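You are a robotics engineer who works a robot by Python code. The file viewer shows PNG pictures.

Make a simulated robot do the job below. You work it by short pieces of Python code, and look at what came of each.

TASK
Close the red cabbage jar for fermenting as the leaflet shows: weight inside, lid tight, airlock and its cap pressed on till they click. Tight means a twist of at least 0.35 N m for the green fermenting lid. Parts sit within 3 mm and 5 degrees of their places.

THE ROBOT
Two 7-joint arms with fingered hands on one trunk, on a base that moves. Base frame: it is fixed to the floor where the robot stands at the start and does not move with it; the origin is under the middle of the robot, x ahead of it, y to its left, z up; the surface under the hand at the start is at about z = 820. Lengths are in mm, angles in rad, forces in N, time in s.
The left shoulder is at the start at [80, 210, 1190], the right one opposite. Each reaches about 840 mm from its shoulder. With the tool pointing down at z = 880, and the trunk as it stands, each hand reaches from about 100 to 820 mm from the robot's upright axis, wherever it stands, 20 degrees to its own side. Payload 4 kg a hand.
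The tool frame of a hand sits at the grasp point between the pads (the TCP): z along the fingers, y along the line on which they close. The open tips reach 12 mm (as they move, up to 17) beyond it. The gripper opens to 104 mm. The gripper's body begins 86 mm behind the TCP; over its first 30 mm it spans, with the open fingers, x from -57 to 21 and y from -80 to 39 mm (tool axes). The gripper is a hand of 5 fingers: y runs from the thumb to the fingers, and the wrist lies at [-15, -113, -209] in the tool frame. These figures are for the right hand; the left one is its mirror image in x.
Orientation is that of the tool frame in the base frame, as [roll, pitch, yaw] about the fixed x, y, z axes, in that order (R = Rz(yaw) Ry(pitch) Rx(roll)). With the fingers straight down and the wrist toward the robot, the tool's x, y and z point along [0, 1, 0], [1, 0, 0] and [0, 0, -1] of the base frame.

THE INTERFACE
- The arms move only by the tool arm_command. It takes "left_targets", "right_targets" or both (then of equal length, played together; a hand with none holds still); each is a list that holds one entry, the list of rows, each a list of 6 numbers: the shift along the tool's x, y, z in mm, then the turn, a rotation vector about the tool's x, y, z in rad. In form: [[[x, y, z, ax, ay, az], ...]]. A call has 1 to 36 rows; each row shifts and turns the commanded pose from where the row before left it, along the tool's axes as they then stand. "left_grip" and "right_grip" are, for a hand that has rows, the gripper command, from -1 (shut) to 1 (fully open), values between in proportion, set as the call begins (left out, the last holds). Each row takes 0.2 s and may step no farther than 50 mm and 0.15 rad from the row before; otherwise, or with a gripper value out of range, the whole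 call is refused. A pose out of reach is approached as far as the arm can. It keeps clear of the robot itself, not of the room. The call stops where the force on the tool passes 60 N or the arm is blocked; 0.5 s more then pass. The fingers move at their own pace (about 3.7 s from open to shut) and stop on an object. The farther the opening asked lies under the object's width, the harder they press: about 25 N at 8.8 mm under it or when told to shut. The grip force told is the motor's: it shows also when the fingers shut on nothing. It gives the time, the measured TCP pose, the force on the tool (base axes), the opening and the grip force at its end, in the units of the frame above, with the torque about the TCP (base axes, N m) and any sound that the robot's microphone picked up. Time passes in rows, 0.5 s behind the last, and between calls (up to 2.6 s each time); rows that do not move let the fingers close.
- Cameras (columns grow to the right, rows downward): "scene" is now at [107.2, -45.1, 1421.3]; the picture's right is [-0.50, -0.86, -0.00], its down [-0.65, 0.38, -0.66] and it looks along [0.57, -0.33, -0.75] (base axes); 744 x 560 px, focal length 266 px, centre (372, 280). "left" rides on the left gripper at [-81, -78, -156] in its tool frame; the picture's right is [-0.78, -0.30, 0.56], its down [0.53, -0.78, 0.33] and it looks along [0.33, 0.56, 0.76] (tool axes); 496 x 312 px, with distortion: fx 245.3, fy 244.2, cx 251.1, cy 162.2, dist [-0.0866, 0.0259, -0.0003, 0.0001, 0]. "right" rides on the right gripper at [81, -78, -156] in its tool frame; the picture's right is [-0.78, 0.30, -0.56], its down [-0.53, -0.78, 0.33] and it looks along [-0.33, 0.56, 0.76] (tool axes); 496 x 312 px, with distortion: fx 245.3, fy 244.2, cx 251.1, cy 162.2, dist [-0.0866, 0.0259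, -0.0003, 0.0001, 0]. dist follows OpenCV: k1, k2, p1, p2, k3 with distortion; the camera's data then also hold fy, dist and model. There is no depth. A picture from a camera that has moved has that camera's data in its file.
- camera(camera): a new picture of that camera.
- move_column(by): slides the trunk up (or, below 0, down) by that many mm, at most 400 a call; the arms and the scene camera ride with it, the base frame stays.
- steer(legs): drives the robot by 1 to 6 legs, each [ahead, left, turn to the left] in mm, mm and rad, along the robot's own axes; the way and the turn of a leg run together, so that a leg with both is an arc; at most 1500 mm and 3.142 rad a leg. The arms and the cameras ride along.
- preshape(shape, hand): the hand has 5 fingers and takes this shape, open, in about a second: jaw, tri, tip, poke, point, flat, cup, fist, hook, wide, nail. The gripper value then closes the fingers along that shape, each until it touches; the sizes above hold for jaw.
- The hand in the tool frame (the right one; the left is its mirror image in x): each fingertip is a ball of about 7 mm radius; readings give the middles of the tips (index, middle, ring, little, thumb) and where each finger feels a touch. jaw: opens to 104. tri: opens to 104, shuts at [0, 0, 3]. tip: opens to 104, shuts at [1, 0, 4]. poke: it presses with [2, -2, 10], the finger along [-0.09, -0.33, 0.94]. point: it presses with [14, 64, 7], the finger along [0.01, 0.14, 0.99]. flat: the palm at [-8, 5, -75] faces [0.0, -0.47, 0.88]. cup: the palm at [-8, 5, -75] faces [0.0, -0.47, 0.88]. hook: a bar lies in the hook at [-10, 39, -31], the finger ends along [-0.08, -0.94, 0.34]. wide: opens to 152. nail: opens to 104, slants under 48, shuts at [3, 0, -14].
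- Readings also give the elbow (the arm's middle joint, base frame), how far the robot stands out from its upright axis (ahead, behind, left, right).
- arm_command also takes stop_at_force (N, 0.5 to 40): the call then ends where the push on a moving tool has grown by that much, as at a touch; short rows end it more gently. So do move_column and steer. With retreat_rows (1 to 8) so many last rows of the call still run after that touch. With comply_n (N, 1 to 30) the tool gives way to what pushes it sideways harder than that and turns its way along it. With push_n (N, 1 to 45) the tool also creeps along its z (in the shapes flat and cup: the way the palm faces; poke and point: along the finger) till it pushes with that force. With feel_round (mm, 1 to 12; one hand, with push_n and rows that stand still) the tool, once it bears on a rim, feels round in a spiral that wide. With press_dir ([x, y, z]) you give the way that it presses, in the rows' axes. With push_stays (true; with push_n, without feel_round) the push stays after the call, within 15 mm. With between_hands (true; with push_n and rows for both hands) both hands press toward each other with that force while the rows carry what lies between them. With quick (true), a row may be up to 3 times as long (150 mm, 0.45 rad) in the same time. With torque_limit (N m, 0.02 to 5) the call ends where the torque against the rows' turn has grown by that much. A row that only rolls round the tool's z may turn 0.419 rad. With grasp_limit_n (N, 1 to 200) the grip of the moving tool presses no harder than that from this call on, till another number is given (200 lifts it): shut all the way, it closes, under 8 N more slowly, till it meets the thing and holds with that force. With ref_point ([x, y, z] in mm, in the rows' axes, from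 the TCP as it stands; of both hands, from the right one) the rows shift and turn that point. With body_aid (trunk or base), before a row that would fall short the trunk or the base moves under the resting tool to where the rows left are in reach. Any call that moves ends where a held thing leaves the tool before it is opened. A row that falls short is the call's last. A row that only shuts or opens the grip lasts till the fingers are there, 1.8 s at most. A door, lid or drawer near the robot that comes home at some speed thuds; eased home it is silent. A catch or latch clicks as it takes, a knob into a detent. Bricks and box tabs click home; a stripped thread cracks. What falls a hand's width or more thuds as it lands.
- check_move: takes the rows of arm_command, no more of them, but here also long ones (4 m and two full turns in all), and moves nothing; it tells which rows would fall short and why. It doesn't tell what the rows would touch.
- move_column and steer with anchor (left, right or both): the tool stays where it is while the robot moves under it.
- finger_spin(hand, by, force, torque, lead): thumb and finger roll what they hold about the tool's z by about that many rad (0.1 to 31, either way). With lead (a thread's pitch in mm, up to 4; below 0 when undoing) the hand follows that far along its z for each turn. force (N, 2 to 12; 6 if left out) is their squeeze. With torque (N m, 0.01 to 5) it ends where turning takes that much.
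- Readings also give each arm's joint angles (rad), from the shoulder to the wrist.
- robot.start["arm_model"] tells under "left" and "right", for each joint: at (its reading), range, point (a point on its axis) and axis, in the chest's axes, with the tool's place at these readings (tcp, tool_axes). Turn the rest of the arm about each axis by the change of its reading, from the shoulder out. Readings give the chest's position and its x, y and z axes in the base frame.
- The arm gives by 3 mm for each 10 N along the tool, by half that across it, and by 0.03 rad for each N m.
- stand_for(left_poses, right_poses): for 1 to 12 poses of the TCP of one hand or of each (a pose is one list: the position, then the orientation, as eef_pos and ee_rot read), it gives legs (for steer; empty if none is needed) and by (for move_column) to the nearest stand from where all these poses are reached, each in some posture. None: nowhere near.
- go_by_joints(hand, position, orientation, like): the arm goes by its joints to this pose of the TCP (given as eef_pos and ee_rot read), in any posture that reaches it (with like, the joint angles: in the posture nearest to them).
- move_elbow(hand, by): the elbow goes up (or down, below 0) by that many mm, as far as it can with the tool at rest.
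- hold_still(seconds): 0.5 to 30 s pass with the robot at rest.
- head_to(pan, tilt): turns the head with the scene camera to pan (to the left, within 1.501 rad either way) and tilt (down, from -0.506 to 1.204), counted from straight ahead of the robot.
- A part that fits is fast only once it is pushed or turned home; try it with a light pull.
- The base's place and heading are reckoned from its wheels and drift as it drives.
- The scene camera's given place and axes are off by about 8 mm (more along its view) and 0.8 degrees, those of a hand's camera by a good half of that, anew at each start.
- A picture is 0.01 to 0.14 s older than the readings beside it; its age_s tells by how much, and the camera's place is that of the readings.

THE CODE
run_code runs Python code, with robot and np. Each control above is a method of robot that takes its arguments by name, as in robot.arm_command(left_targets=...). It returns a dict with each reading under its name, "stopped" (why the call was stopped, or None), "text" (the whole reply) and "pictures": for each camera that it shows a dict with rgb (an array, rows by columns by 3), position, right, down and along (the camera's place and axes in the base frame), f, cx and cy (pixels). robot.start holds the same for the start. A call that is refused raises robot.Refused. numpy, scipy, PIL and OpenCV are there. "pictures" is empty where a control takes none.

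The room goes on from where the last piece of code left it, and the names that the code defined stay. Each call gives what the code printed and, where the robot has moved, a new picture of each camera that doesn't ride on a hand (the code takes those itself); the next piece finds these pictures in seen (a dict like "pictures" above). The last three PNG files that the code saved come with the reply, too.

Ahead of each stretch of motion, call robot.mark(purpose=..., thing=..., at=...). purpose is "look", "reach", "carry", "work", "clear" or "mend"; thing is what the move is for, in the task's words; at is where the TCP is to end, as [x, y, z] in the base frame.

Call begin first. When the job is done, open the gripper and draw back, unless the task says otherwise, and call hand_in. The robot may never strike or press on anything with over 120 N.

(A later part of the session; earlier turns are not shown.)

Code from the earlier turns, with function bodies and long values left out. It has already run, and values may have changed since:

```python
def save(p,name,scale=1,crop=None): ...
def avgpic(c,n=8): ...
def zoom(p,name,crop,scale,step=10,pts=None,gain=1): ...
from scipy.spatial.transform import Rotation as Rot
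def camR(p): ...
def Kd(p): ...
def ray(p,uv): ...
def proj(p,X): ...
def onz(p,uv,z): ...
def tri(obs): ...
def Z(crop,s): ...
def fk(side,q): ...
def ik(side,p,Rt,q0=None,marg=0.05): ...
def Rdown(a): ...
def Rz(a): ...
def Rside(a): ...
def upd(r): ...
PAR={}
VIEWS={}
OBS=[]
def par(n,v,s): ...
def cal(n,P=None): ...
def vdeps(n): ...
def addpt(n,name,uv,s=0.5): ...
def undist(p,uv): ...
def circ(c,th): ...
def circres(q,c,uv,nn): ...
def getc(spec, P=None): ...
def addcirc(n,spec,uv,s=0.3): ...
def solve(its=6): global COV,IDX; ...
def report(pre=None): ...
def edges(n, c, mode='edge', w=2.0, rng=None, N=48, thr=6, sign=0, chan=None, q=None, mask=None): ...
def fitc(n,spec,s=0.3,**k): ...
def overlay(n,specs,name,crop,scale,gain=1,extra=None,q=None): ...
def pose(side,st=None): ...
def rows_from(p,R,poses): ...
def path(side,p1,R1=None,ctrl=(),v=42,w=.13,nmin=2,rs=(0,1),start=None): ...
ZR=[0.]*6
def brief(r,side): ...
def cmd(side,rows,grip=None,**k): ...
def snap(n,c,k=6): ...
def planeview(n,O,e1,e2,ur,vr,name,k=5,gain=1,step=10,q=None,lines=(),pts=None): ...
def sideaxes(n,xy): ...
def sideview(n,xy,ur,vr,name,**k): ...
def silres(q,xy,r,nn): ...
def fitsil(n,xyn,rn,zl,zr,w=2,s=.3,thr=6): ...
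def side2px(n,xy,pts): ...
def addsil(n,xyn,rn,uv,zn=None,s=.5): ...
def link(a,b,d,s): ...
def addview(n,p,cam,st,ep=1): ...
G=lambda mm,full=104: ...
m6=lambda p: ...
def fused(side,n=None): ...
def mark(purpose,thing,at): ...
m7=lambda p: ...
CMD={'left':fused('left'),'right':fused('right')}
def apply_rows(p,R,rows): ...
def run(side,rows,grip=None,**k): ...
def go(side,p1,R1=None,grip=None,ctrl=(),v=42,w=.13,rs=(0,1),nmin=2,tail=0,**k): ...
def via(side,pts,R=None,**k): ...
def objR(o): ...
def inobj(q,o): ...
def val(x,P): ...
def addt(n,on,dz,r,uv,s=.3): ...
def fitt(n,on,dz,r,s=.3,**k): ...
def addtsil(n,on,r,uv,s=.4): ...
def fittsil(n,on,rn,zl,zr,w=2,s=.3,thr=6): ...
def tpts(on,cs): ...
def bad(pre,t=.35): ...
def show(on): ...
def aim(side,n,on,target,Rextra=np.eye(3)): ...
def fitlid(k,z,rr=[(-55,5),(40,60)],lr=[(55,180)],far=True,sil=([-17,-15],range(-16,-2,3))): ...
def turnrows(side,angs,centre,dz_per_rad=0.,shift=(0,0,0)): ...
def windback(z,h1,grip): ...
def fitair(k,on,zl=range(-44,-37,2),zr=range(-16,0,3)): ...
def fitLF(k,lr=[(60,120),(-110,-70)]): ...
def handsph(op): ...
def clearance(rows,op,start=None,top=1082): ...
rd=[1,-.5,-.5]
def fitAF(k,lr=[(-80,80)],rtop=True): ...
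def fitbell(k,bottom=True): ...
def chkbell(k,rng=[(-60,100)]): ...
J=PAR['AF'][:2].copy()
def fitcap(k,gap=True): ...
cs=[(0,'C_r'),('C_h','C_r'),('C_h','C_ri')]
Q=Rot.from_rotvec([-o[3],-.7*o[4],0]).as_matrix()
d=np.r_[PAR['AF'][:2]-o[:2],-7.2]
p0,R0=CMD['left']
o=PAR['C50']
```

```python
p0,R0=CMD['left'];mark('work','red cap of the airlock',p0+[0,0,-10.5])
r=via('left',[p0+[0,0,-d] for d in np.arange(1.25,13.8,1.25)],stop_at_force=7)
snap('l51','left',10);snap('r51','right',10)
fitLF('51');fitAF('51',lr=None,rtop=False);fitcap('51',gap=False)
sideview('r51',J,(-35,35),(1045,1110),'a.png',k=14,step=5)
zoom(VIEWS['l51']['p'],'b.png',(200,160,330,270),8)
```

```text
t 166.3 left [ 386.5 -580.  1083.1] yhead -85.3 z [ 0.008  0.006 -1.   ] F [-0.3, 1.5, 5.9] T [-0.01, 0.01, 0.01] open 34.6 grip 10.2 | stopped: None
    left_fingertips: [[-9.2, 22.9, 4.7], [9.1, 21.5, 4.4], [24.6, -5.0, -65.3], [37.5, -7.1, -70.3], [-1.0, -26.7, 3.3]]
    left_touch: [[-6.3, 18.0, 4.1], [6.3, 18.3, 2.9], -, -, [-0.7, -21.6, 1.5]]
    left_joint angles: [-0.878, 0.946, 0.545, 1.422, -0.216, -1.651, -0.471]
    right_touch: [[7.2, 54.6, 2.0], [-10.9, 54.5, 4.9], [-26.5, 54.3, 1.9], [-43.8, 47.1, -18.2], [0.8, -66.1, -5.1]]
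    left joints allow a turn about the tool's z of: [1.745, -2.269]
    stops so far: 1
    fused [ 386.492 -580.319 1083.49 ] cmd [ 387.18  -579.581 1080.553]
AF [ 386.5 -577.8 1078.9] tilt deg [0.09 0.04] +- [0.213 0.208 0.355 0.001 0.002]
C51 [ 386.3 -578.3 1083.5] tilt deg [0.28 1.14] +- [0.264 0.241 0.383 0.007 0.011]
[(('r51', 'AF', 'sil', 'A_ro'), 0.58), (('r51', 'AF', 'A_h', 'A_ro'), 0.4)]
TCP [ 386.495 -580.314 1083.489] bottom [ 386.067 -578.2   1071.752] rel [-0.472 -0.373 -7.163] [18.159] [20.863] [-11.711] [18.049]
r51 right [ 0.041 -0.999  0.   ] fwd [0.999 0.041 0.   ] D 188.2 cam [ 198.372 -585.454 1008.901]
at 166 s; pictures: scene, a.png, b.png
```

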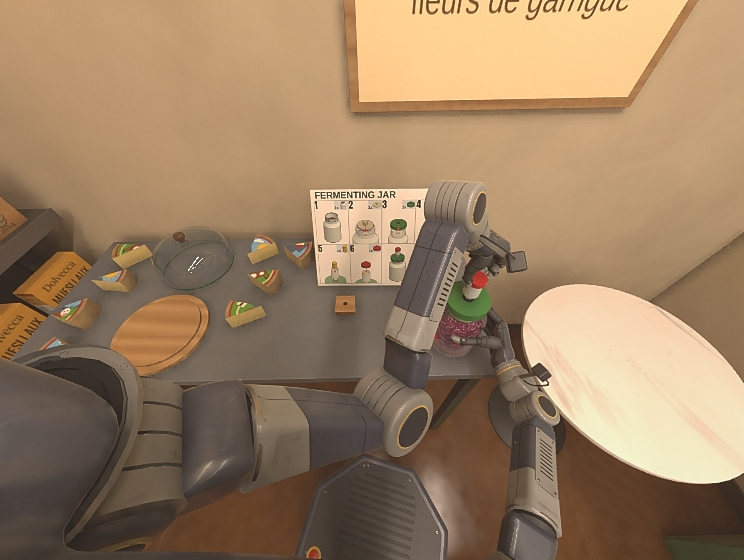

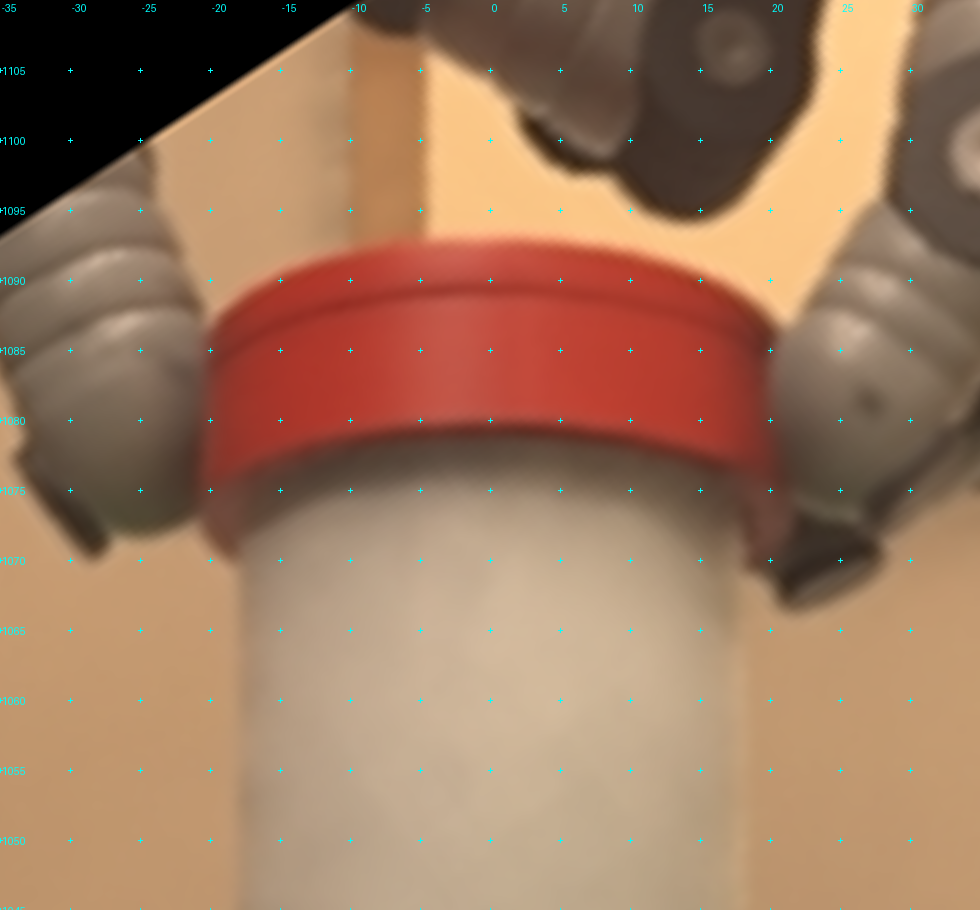

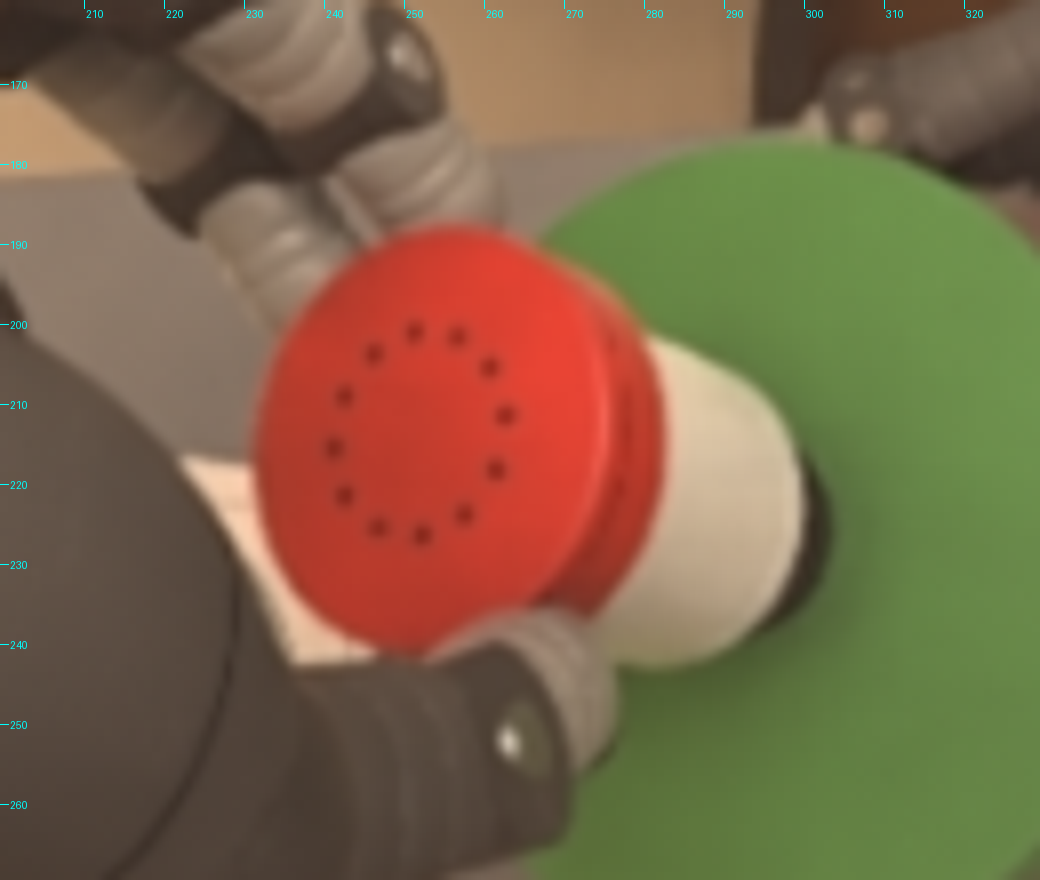

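```python
p0,R0=CMD['left']
r=via('left',[p0+[0,.3,-d] for d in (1,2,3,4,4,4)],stop_at_force=10,grasp_limit_n=18)
snap('l52','left',10);snap('r52','right',10)
fitLF('52');fitAF('52',lr=None,rtop=False);fitcap('52',gap=False)
sideview('r52',J,(-35,35),(1045,1110),'a.png',k=14,step=5)
```

```text
t 167.7 left [ 387.1 -580.8 1080. ] yhead -85.3 z [ 0.01   0.006 -1.   ] F [-0.9, 1.0, 10.9] T [-0.01, 0.04, -0.02] open 33.4 grip 18.0 | stopped: None
    left_mean force: [-0.36, 1.1, 10.91]
    left_fingertips: [[-8.7, 22.4, 4.0], [8.9, 21.5, 2.8], [24.6, -5.0, -65.3], [37.5, -7.1, -70.3], [-1.0, -26.7, 3.3]]
    left_touch: [[-6.9, 18.0, 3.4], [7.5, 17.8, 2.8], -, -, [-1.1, -23.0, 1.9]]
    left_joint angles: [-0.876, 0.941, 0.545, 1.422, -0.213, -1.646, -0.471]
    right_mean force: [1.61, -1.6, 0.15]
    right_touch: [[7.1, 54.8, 2.1], [-10.9, 54.9, 4.9], [-27.1, 54.0, 2.6], [-42.9, 47.1, -17.9], [1.1, -65.9, -5.3]]
    left joints allow a turn about the tool's z of: [1.745, -2.269]
    heard: snap
    stops so far: 1
    fused [ 387.255 -580.026 1080.72 ] cmd [ 387.203 -579.505 1077.803]
AF [ 386.6 -577.8 1078.9] tilt deg [0.08 0.11] +- [0.21  0.205 0.349 0.001 0.002]
C52 [ 386.6 -578.1 1082.2] tilt deg [1.82 0.34] +- [0.281 0.286 0.472 0.018 0.017]
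[(('r52', 'AF', 'sil', 'A_ro'), 0.58), (('r52', 'AF', 'A_h', 'A_ro'), 0.36), (('l52', 'AF', 'sil', 'A_ro'), 0.5), (('r52', 'C52', 'sil', 'C_r'), 0.44)]
TCP [ 387.258 -580.025 1080.721] bottom [ 386.515 -577.689 1070.445] rel [-0.068  0.124 -8.392] [18.158] [20.848] [-11.718] [18.058]
r52 right [ 0.041 -0.999  0.   ] fwd [0.999 0.041 0.   ] D 188.3 cam [ 198.244 -585.445 1008.774]
at 168 s; pictures: scene, a.png
```

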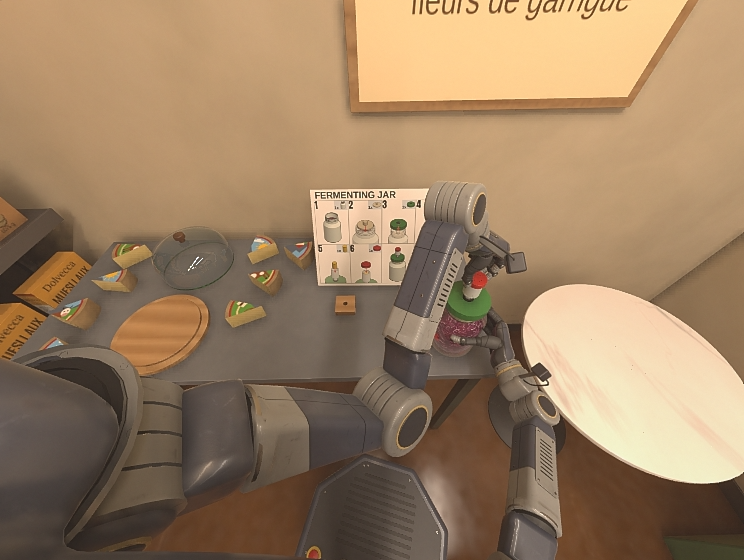

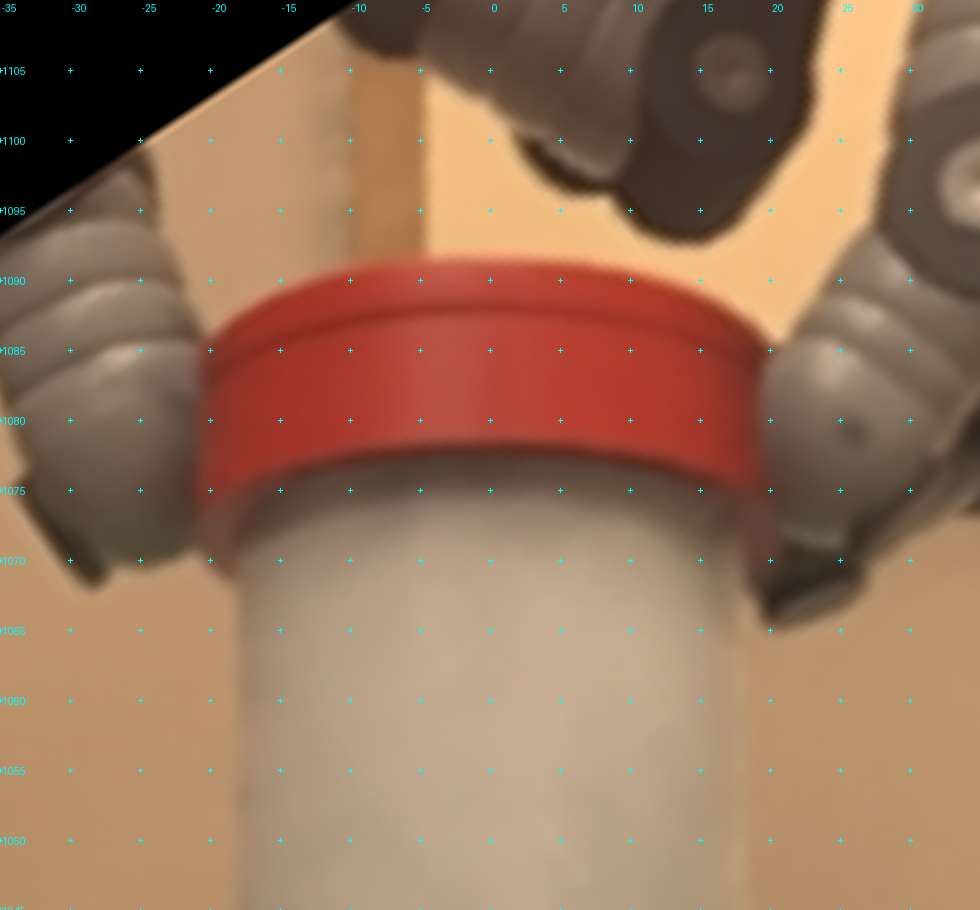

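```python
p0,R0=CMD['left']
r=via('left',[p0+[0,0,d] for d in (2.2,4.4,6.4,6.4,6.4,6.4)])
fz=r['left_mean force'][2]
if fz>-1.3:
    dd=min(2.5,(fz+2.)/1.7);p0=CMD['left'][0]
    r=via('left',[p0+[0,0,dd]]*4)
snap('l53','left',10);snap('r53','right',10)
fitLF('53');fitAF('53',lr=None,rtop=False);fitcap('53',gap=False)
sideview('r53',J,(-45,45),(1000,1105),'a.png',k=9)
```

```text
t 169.0 left [ 387.7 -579.2 1083.1] yhead -85.4 z [ 0.007  0.008 -1.   ] F [-0.2, 0.4, 0.3] T [-0.09, 0.01, 0.01] open 32.1 grip 18.0 | stopped: None
    left_mean force: [-1.27, -0.68, 0.77]
    left_fingertips: [[-8.7, 22.4, 4.0], [9.4, 21.9, 3.0], [24.6, -5.0, -65.3], [37.5, -7.1, -70.3], [-1.0, -26.7, 3.3]]
    left_touch: [[-6.7, 18.2, 4.2], [6.3, 18.0, 2.9], -, -, [-1.0, -21.8, 2.3]]
    left_joint angles: [-0.874, 0.944, 0.543, 1.422, -0.216, -1.656, -0.471]
    right_mean force: [0.35, -0.1, 0.19]
    right_touch: [[7.0, 54.1, 1.5], [-12.0, 54.7, 4.7], [-27.5, 54.6, 1.8], [-43.7, 47.4, -17.4], [0.9, -65.7, -4.9]]
    left joints allow a turn about the tool's z of: [1.745, -2.269]
    stops so far: 1
    fused [ 386.949 -579.785 1083.107] cmd [ 387.127 -579.589 1083.874]
t 169.9 left [ 387.6 -579.  1083.2] yhead -85.4 z [ 0.007  0.008 -1.   ] F [-1.4, -2.7, -0.1] T [-0.1, 0.04, -0.01] open 32.0 grip 17.9 | stopped: None
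    left_mean force: [-0.98, -1.82, -0.61]
    left_fingertips: [[-8.7, 22.4, 4.0], [9.4, 21.9, 3.0], [24.6, -5.0, -65.3], [37.5, -7.1, -70.3], [-1.0, -26.7, 3.3]]
    left_touch: [[-6.9, 17.6, 3.4], [7.3, 18.6, 3.6], -, -, [-1.0, -22.3, 1.9]]
    left_joint angles: [-0.874, 0.944, 0.543, 1.426, -0.216, -1.656, -0.471]
    right_mean force: [0.28, 0.67, -0.19]
    right_touch: [[6.9, 54.1, 1.4], [-11.2, 55.2, 4.9], [-28.3, 53.9, 2.2], [-42.7, 47.0, -17.9], [0.9, -66.4, -4.4]]
    left joints allow a turn about the tool's z of: [1.745, -2.269]
    stops so far: 1
    fused [ 386.868 -579.524 1083.222] cmd [ 387.049 -579.569 1084.819]
AF [ 386.6 -577.8 1078.8] tilt deg [0.08 0.1 ] +- [0.207 0.203 0.344 0.001 0.002]
C53 [ 386.6 -577.6 1082.3] tilt deg [-0.18  1.5 ] +- [0.259 0.235 0.373 0.008 0.011]
[(('r53', 'AF', 'sil', 'A_ro'), 0.49), (('r53', 'AF', 'A_h', 'A_ro'), 0.41), (('r53', 'C53', 'sil', 'C_r'), 0.54)]
TCP [ 386.869 -579.528 1083.224] bottom [ 386.311 -577.681 1070.612] rel [-0.244  0.126 -8.249] [18.147] [20.845] [-11.701] [18.061]
r53 right [ 0.041 -0.999  0.   ] fwd [0.999 0.041 0.   ] D 188.3 cam [ 198.28  -585.606 1008.653]
at 170 s; pictures: scene, a.png
```

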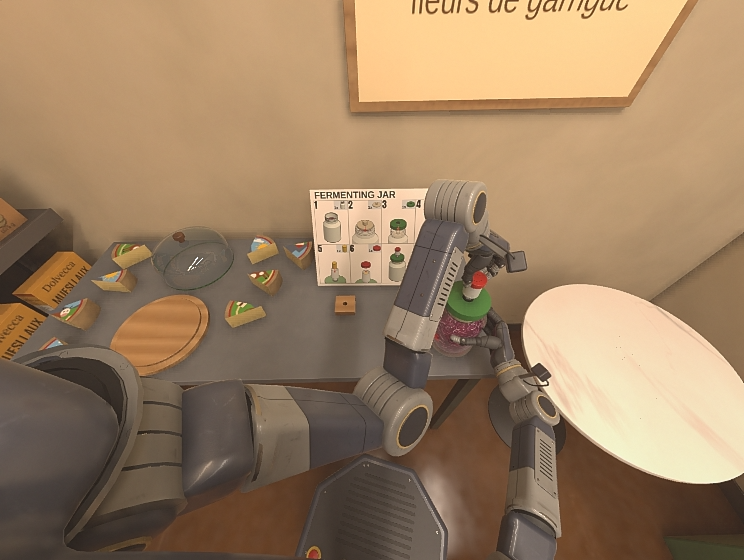

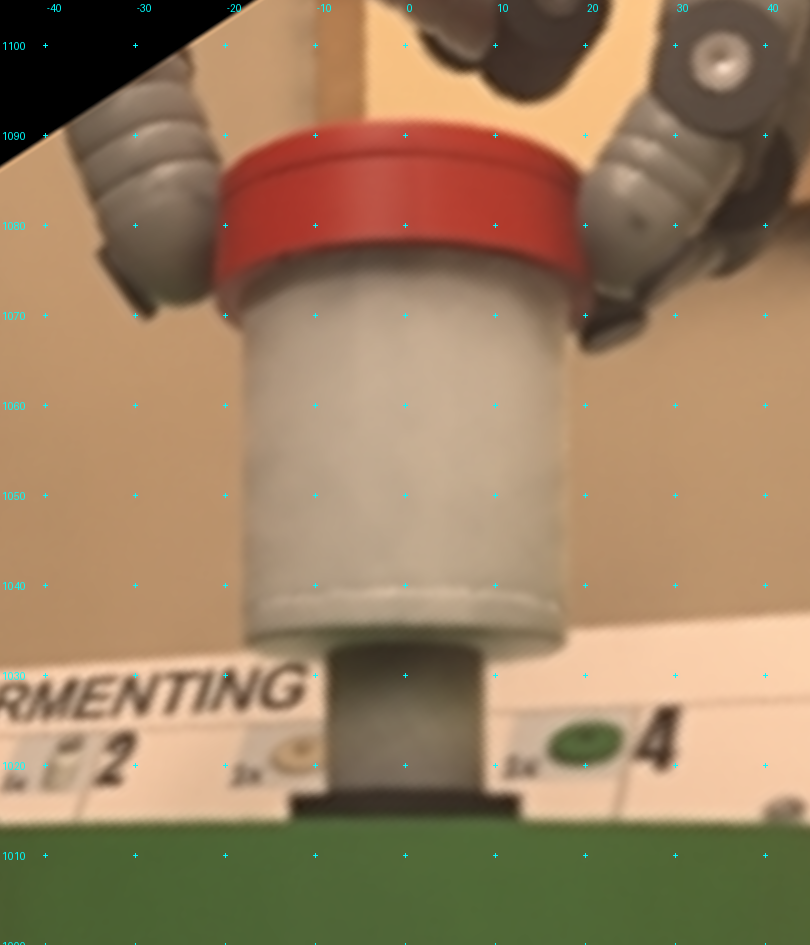

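```python
p0,R0=CMD['left']
r=via('left',[p0+[-.4,-.8,1.3]]*4)
snap('l54','left',10);snap('r54','right',10)
fitLF('54');fitAF('54',lr=None,rtop=False);fitcap('54',gap=False)
if r['left_mean force'][2]<-1 and PAR['C54'][2]-PAR['LF'][2]<70.6 and 'heard' not in r['text']:
    p0=CMD['left'][0];end=np.array([410,-330,1190.])
    mark('clear','red cap of the airlock',end)
    r=run('left',[[0,0,2.,0,0,0]]+[ZR]*5,grip=G(62))
    if r['left_opening']>52:
        p0=CMD['left'][0]
        r=go('left',p0+[0,6,50],ctrl=[p0+[0,0,35]],v=20)
        snap('l55','left',10);snap('r55','right',10)
        sideview('r55',J,(-75,75),(930,1110),'a.png',k=6)
        zoom(VIEWS['l55']['p'],'b.png',(220,160,370,290),7)
print(PAR['C54'][2]-PAR['LF'][2])
```

```text
t 170.8 left [ 388.2 -580.2 1085.4] yhead -85.4 z [ 0.007  0.013 -1.   ] F [-1.0, -0.2, -0.4] T [-0.02, 0.03, -0.02] open 32.1 grip 17.9 | stopped: None
    left_mean force: [-0.09, -0.03, -0.33]
    left_fingertips: [[-8.7, 22.4, 4.0], [9.4, 21.9, 3.0], [24.6, -5.0, -65.3], [37.5, -7.1, -70.3], [0.2, -27.4, 3.1]]
    left_touch: [[-6.8, 17.8, 3.8], [7.1, 18.0, 2.7], -, -, [0.1, -21.6, 1.4]]
    left_joint angles: [-0.873, 0.955, 0.539, 1.415, -0.22, -1.66, -0.469]
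    right_mean force: [-0.48, 0.88, -0.15]
    right_touch: [[7.1, 53.6, 1.5], [-10.5, 54.0, 4.9], [-27.0, 54.0, 1.6], [-43.3, 47.1, -18.3], [1.0, -66.2, -5.0]]
    left joints allow a turn about the tool's z of: [1.745, -2.269]
    heard: pop
    stops so far: 1
    fused [ 387.382 -581.063 1085.602] cmd [ 386.869 -580.578 1085.964]
AF [ 386.4 -577.9 1078.9] tilt deg [ 0.12 -0.11] +- [0.205 0.201 0.339 0.001 0.002]
C54 [ 387.  -578.6 1084.5] tilt deg [0.56 2.3 ] +- [0.257 0.235 0.37  0.008 0.01 ]
[(('l54', 'LF', 'L_h', 'Lid_r'), 0.51), (('r54', 'AF', 'sil', 'A_ro'), 0.89), (('r54', 'AF', 'A_h', 'A_ro'), 0.47), (('l54', 'AF', 'A_h', 'A_ro'), 0.7), (('l54', 'AF', 'sil', 'A_ro'), 0.58)]
TCP [ 387.383 -581.065 1085.603] bottom [ 386.579 -578.517 1072.839] rel [ 0.166 -0.652 -6.128] [18.15] [20.836] [-11.712] [18.05]
71.83869840939997
at 171 s; pictures: scene
```

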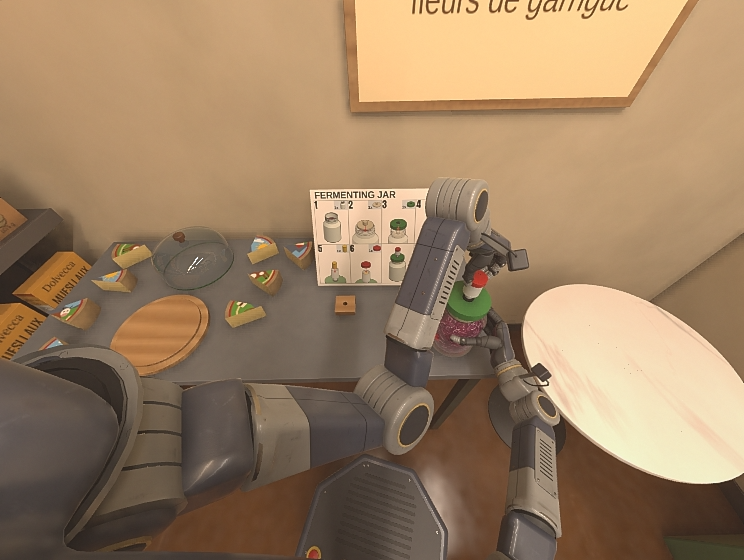

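```python
OBS[:]=[o for o in OBS if not(o['tag'][0] in('l54','r54') and o['tag'][1]=='AF')];solve(3)
sideview('r53',J,(-40,40),(1000,1100),'a.png',k=10,step=5)
sideview('r54',J,(-40,40),(1000,1100),'b.png',k=10,step=5)
sideview('r54',J,(-60,60),(950,1025),'c.png',k=9,step=5,gain=1.3)
```

```text
r53 right [ 0.041 -0.999  0.   ] fwd [0.999 0.041 0.   ] D 188.4 cam [ 198.176 -585.607 1008.901]
r54 right [ 0.041 -0.999  0.   ] fwd [0.999 0.041 0.   ] D 188.3 cam [ 198.224 -585.55  1008.968]
r54 right [ 0.041 -0.999  0.   ] fwd [0.999 0.041 0.   ] D 188.3 cam [ 198.224 -585.55  1008.968]
at 171 s; pictures: a.png, b.png, c.png
```

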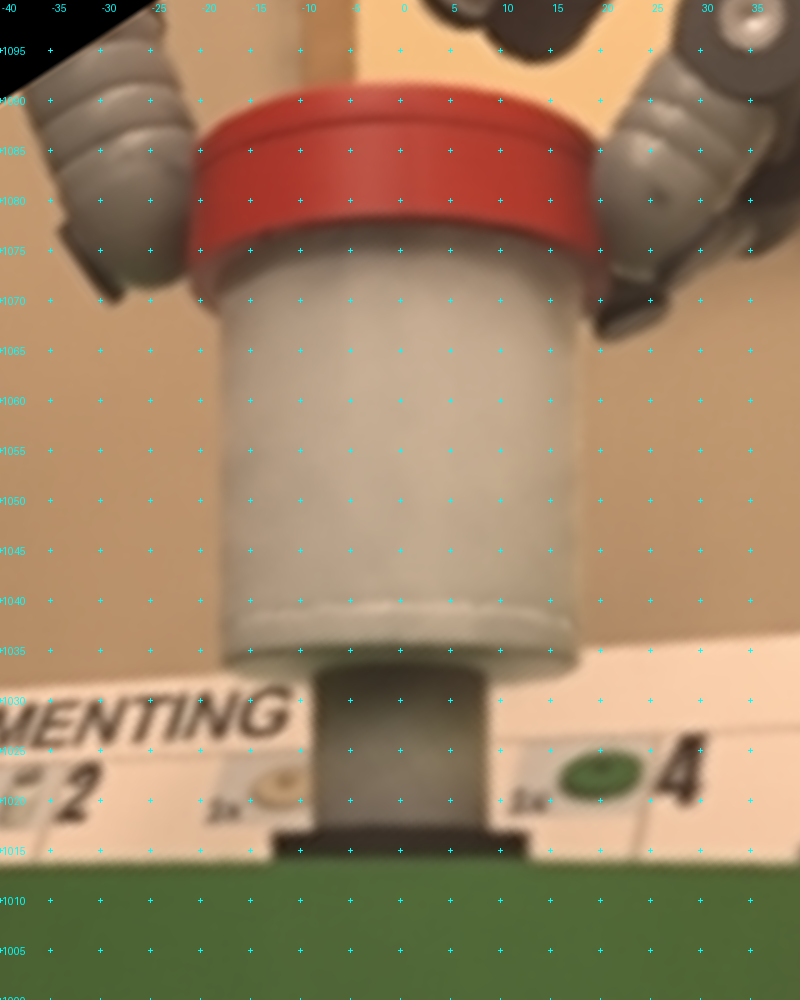

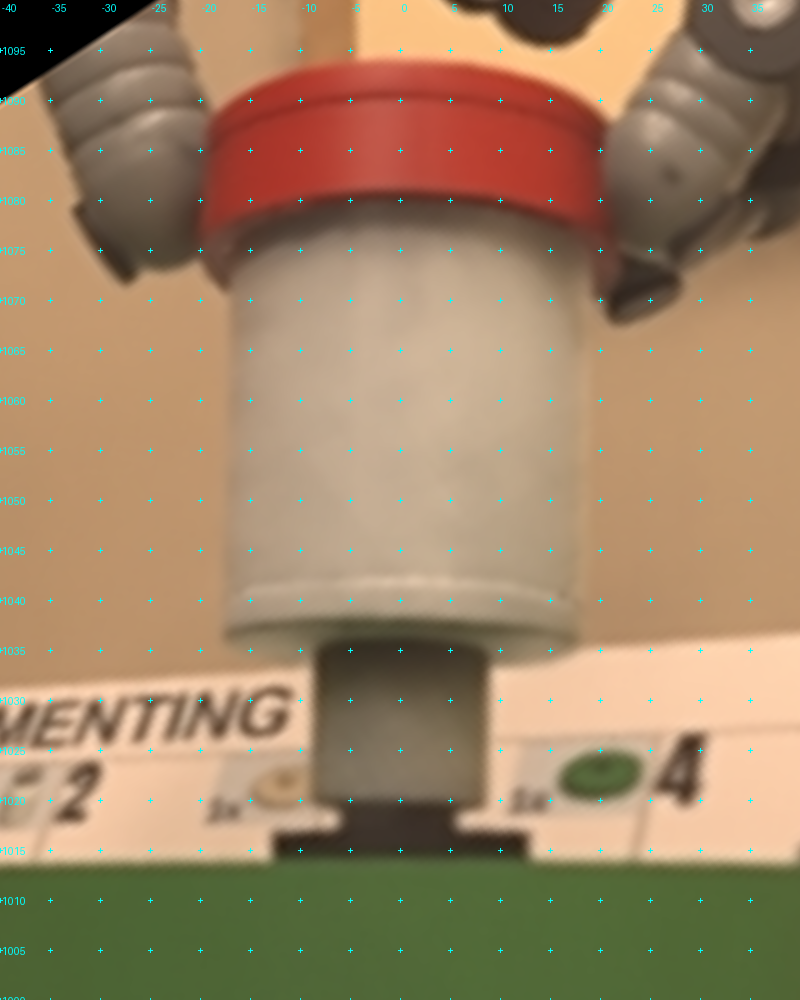

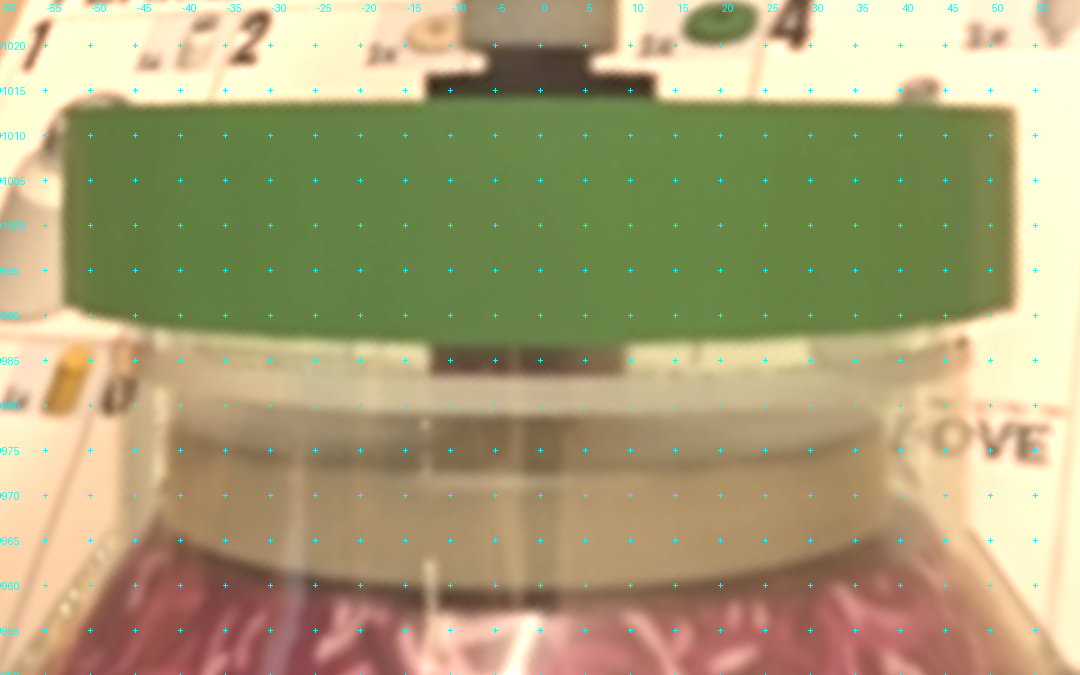

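```python
p0,R0=CMD['left'];mark('mend','airlock',np.r_[p0[:2],1082])
r=via('left',[p0+[0,0,d] for d in(1,3,5.5,8,10,11)])
def fitboth(k,z):
    snap('l'+k,'left',10);snap('r'+k,'right',10);fitLF(k)
    on='A'+k;par(on,[*J,z,0,0],[3,3,3,.05,.05])
    for it in range(3):
        w=3 if it==0 else 1.5
        fittsil('r'+k,on,'A_ro',range(-42,-14,4),range(-42,-14,4),w=w);fittsil('r'+k,on,'A_rc',[-59,-57,-55,-53,-51],[-59,-57,-55,-53,-51],w=w)
        fitt('r'+k,on,'A_h','A_ro',w=w,rng=[(90,140),(220,270)],thr=5)
        fitt('l'+k,on,'A_h','A_ro',w=w,rng=[(-75,75)]);fittsil('l'+k,on,'A_ro',range(-42,-26,4),range(-42,-30,4),w=w,thr=25)
        fitt('l'+k,on,3.2,'C_r',chan=rd,sign=1,rng=[(95,255)],w=w);fitt('l'+k,on,-8.5,'C_r',chan=rd,sign=1,rng=[(-55,75)],w=w)
        fitt('r'+k,on,3.2,'C_r',chan=rd,sign=1,rng=[(-45,50)],w=w)
        solve(3)
    show(on);bad(k);o=PAR[on];print('tip rel grommet top',o[:3]+objR(o)@[0,0,-73]-PAR['LF'][:3]-[0,0,4]);show('AF')
    sideview('r'+k,J,(-40,40),(1000,1112),'a.png',k=9,step=5)
fitboth('55',fused('left')[0][2]-4.3)
```

```text
t 172.4 left [ 387.5 -579.2 1095.7] yhead -85.4 z [ 0.008  0.014 -1.   ] F [-0.3, 0.4, 0.8] T [-0.01, 0.04, 0.01] open 32.1 grip 18.4 | stopped: None
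    left_fingertips: [[-8.7, 22.4, 4.0], [9.4, 21.9, 3.0], [24.6, -5.0, -65.3], [37.5, -7.1, -70.3], [0.2, -27.4, 3.1]]
    left_touch: [[-7.4, 18.5, 4.3], [7.3, 17.7, 3.4], -, -, [0.3, -21.5, 1.9]]
    left_joint angles: [-0.869, 0.976, 0.529, 1.421, -0.227, -1.686, -0.464]
    right_touch: [[7.2, 53.6, 1.6], [-9.4, 54.2, 5.2], [-26.7, 53.4, 2.6], [-43.6, 41.1, -27.3], [2.4, -65.2, -7.2]]
    left joints allow a turn about the tool's z of: [1.745, -2.269]
    stops so far: 1
    fused [ 386.456 -579.868 1095.66 ] cmd [ 386.745 -580.365 1096.573]
A55 [ 385.9 -578.7 1092.6] tilt deg [ 1.62 -0.88] +- [0.251 0.232 0.346 0.003 0.004]
[]
tip rel grommet top [0.677 1.053 2.965]
AF [ 386.4 -577.8 1078.9] tilt deg [ 0.09 -0.14] +- [0.203 0.198 0.332 0.001 0.002]
r55 right [ 0.042 -0.999  0.   ] fwd [0.999 0.042 0.   ] D 188.6 cam [ 197.995 -585.782 1008.732]
at 172 s; pictures: scene, a.png
```

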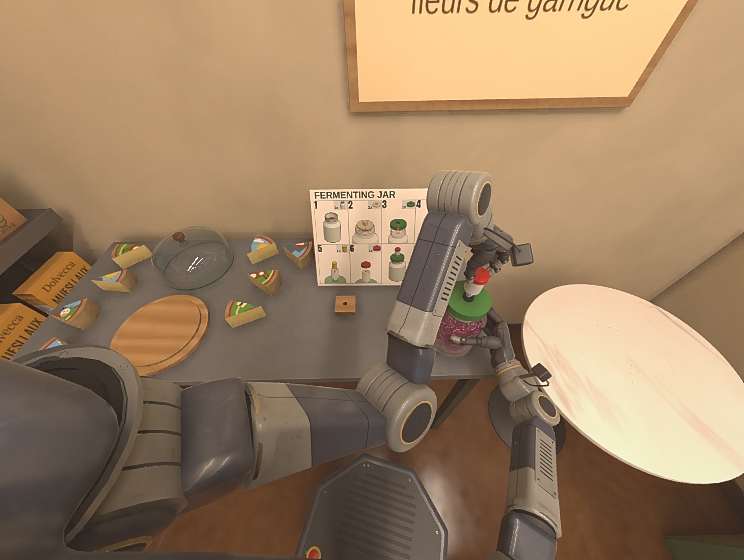

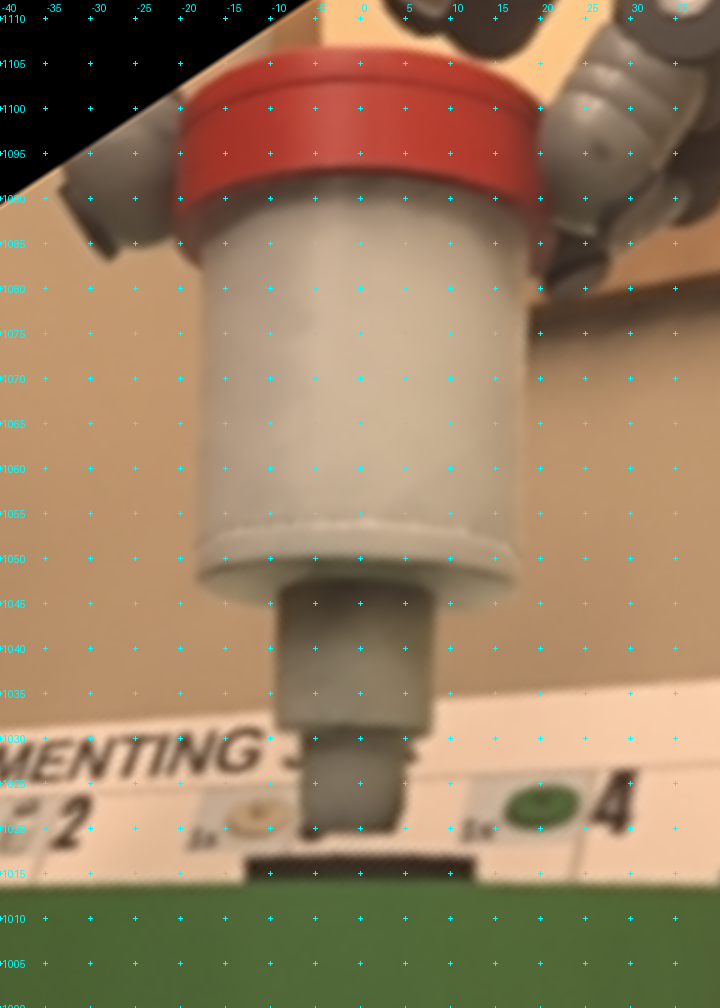

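```python
p0,R0=CMD['left'];o=PAR['A55'];Q=objR(o).T;pf,_=fused('left','l55')
d=np.r_[PAR['AF'][:2],o[2]-2.5]+Q@(pf-o[:3])-pf;print(d)
r=go('left',p0+d,Q@R0,v=3,w=.02)
fitboth('56',fused('left')[0][2]-3.5)
```

```text
[ 0.515  0.932 -2.476]
t 173.0 left [ 388.7 -579.6 1092.9] yhead -85.5 z [-0.008 -0.012 -1.   ] F [0.1, 0.0, -0.2] T [0.02, 0.02, 0.03] open 32.1 grip 18.0 | stopped: None
    left_fingertips: [[-8.7, 22.4, 4.0], [9.4, 21.9, 3.0], [24.6, -5.0, -65.3], [37.5, -7.1, -70.3], [0.2, -27.4, 3.1]]
    left_touch: [[-7.7, 17.8, 4.5], [6.9, 18.3, 3.5], -, -, [0.1, -22.5, 1.8]]
    left_joint angles: [-0.869, 0.958, 0.545, 1.44, -0.201, -1.67, -0.471]
    right_touch: [[7.4, 54.0, 1.7], [-9.5, 54.0, 4.4], [-27.1, 53.5, 1.7], [-43.6, 41.0, -27.7], [2.1, -66.8, -6.9]]
    left joints allow a turn about the tool's z of: [1.745, -2.269]
    stops so far: 1
    fused [ 387.426 -580.06  1092.91 ] cmd [ 387.31  -579.621 1093.74 ]
A56 [ 387.1 -578.3 1090.1] tilt deg [0.01 0.1 ] +- [0.247 0.227 0.341 0.002 0.004]
[(('r56', 'A56', 'A_h', 'A_ro'), 0.42), (('l56', 'A56', -8.5, 'C_r'), 0.37)]
tip rel grommet top [ 0.599 -0.594  0.39 ]
AF [ 386.4 -577.8 1078.9] tilt deg [ 0.09 -0.13] +- [0.201 0.197 0.33  0.001 0.002]
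r56 right [ 0.042 -0.999  0.   ] fwd [0.999 0.042 0.   ] D 188.2 cam [ 198.355 -585.7   1008.715]
at 173 s; pictures: scene, a.png
```

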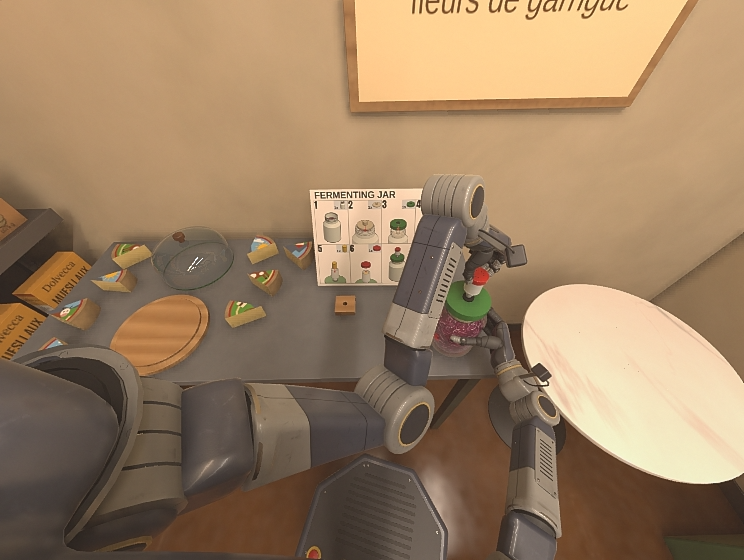

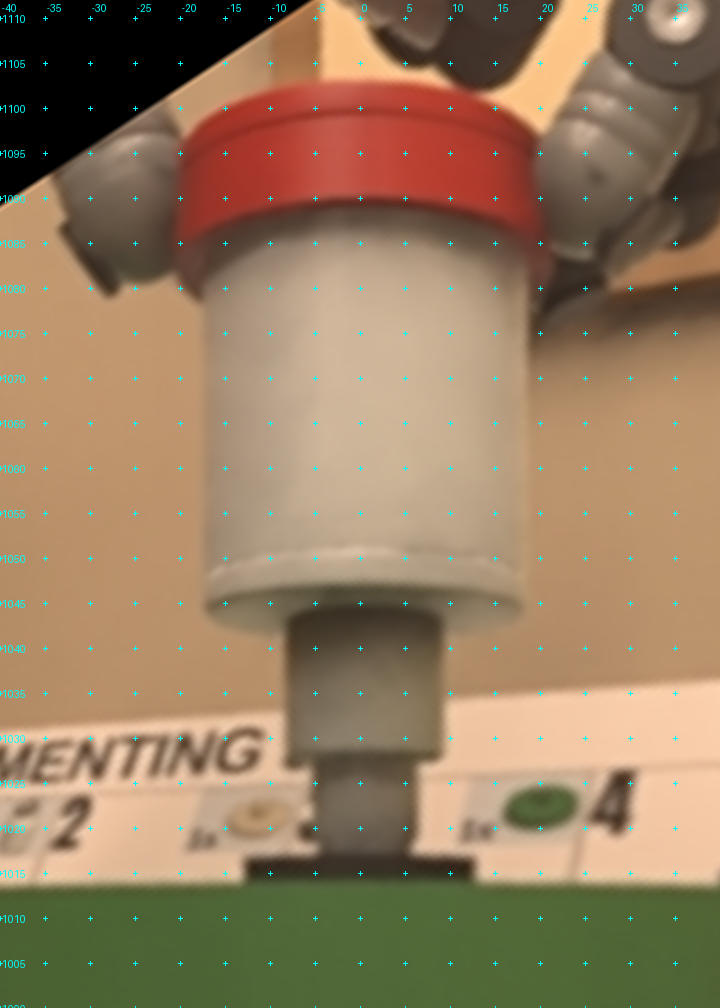

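```python
p0,R0=CMD['left']
r=via('left',[p0+[-.5,.5,-d] for d in list(np.arange(1.3,15.7,1.3))+[15.6,15.6]],stop_at_force=9)
fitboth('57',1078.9)
```

```text
t 176.0 left [ 387.8 -579.  1082.1] yhead -85.4 z [-0.005 -0.018 -1.   ] F [0.6, -0.6, 6.7] T [0.03, 0.07, -0.02] open 32.1 grip 18.2 | stopped: None
    left_mean force: [0.49, -0.03, 7.21]
    left_fingertips: [[-8.7, 22.4, 4.0], [9.4, 21.9, 3.0], [24.6, -5.0, -65.3], [37.5, -7.1, -70.3], [0.2, -27.4, 3.1]]
    left_touch: [[-6.5, 17.5, 4.5], [7.1, 18.2, 3.1], -, -, [-0.6, -21.6, 3.3]]
    left_joint angles: [-0.876, 0.923, 0.552, 1.449, -0.185, -1.639, -0.469]
    right_mean force: [0.61, -2.11, -0.28]
    right_touch: [[6.5, 53.7, 2.1], [-9.7, 54.8, 5.3], [-27.2, 54.6, 1.1], [-43.2, 46.0, -18.6], [1.2, -64.6, -7.5]]
    left joints allow a turn about the tool's z of: [1.745, -2.269]
    heard: snap
    stops so far: 1
    fused [ 386.874 -578.937 1081.224] cmd [ 386.829 -579.066 1079.065]
A57 [ 386.3 -577.8 1079.1] tilt deg [0.11 0.26] +- [0.242 0.225 0.338 0.002 0.004]
[(('r57', 'A57', 'sil', 'A_ro'), 0.48), (('r57', 'A57', 'A_h', 'A_ro'), 0.38)]
tip rel grommet top [ -0.361   0.005 -10.542]
AF [ 386.4 -577.8 1078.9] tilt deg [ 0.08 -0.19] +- [0.199 0.195 0.327 0.001 0.002]
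r57 right [ 0.042 -0.999  0.   ] fwd [0.999 0.042 0.   ] D 188.3 cam [ 198.316 -585.706 1008.7  ]
at 176 s; pictures: scene, a.png
```

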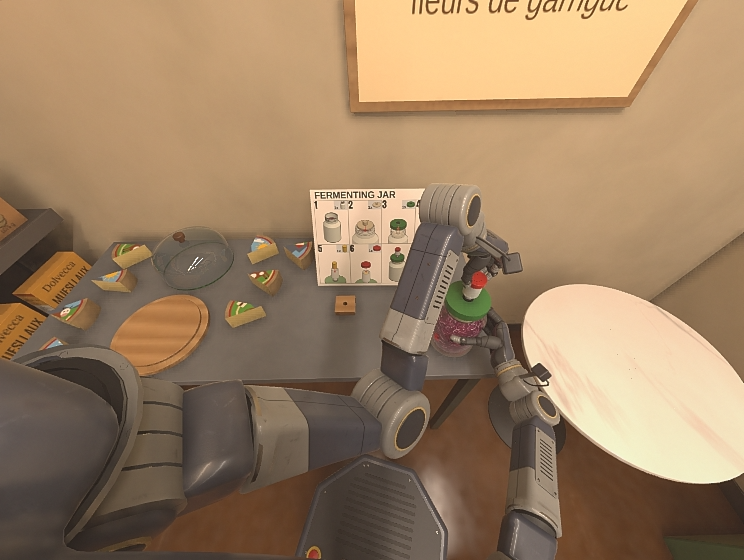

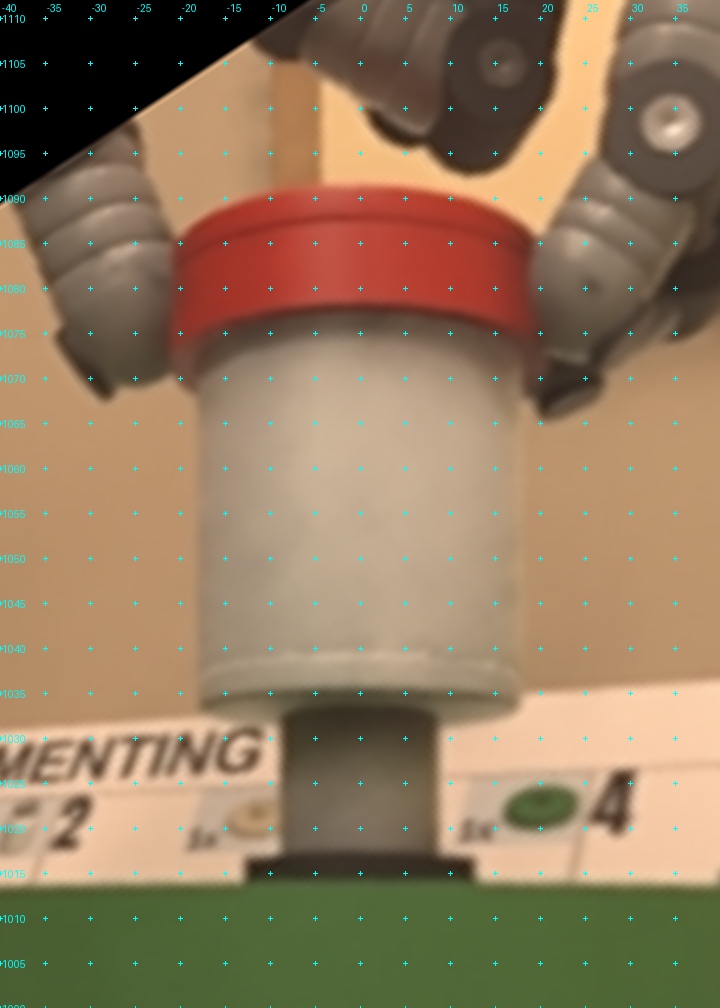

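```python
p0,R0=CMD['left']
r=via('left',[p0+np.array([0,-.55,4.2])*f for f in(.5,1,1,1,1)])
F=np.array(r['left_mean force'])
if 'heard' not in r['text'] and F[2]>-.7:
    dd=min(1.3,(F[2]+1.)/1.8);p0=CMD['left'][0]
    r=via('left',[p0+np.r_[np.clip(F[:2]*.25,-.4,.4),dd]]*4)
```

```text
t 177.1 left [ 387.8 -578.9 1082.7] yhead -85.3 z [-0.006 -0.015 -1.   ] F [0.5, -0.6, 0.2] T [0.01, -0.02, 0.01] open 32.4 grip 18.1 | stopped: None
    left_mean force: [1.11, 0.04, 0.55]
    left_fingertips: [[-8.7, 22.4, 4.0], [9.4, 21.9, 3.0], [24.6, -5.0, -65.3], [37.5, -7.1, -70.3], [0.2, -27.4, 3.1]]
    left_touch: [[-6.6, 17.8, 3.2], [7.6, 18.1, 3.3], -, -, [0.5, -21.8, 1.9]]
    left_joint angles: [-0.876, 0.929, 0.55, 1.445, -0.188, -1.646, -0.468]
    right_mean force: [-1.11, -1.32, -0.21]
    right_touch: [[8.4, 51.0, -10.8], [-9.2, 54.9, 5.0], [-26.8, 54.0, 0.9], [-42.8, 46.0, -18.8], [1.9, -65.3, -7.4]]
    left joints allow a turn about the tool's z of: [1.745, -2.269]
    stops so far: 1
    fused [ 386.501 -578.928 1082.788] cmd [ 386.73  -579.41  1083.122]
t 178.0 left [ 387.8 -579.  1083. ] yhead -85.4 z [-0.006 -0.014 -1.   ] F [0.7, 0.9, -2.7] T [0.05, -0.05, -0.02] open 32.4 grip 18.3 | stopped: None
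    left_mean force: [0.93, 0.71, -2.21]
    left_fingertips: [[-8.7, 22.4, 4.0], [9.4, 21.9, 3.0], [24.6, -5.0, -65.3], [37.5, -7.1, -70.3], [0.2, -27.4, 3.1]]
    left_touch: [[-7.1, 18.5, 3.2], [6.5, 17.6, 2.9], -, -, [-0.1, -22.3, 2.4]]
    left_joint angles: [-0.874, 0.93, 0.548, 1.445, -0.188, -1.646, -0.468]
    right_mean force: [-1.67, -0.96, 0.05]
    right_touch: [[7.1, 51.1, -11.2], [-10.2, 55.0, 5.3], [-26.7, 54.6, 1.8], [-43.2, 45.7, -19.8], [1.1, -65.3, -6.9]]
    left joints allow a turn about the tool's z of: [1.745, -2.269]
    stops so far: 1
    fused [ 386.517 -579.047 1083.034] cmd [ 386.861 -579.294 1083.698]
at 178 s; pictures: scene
```

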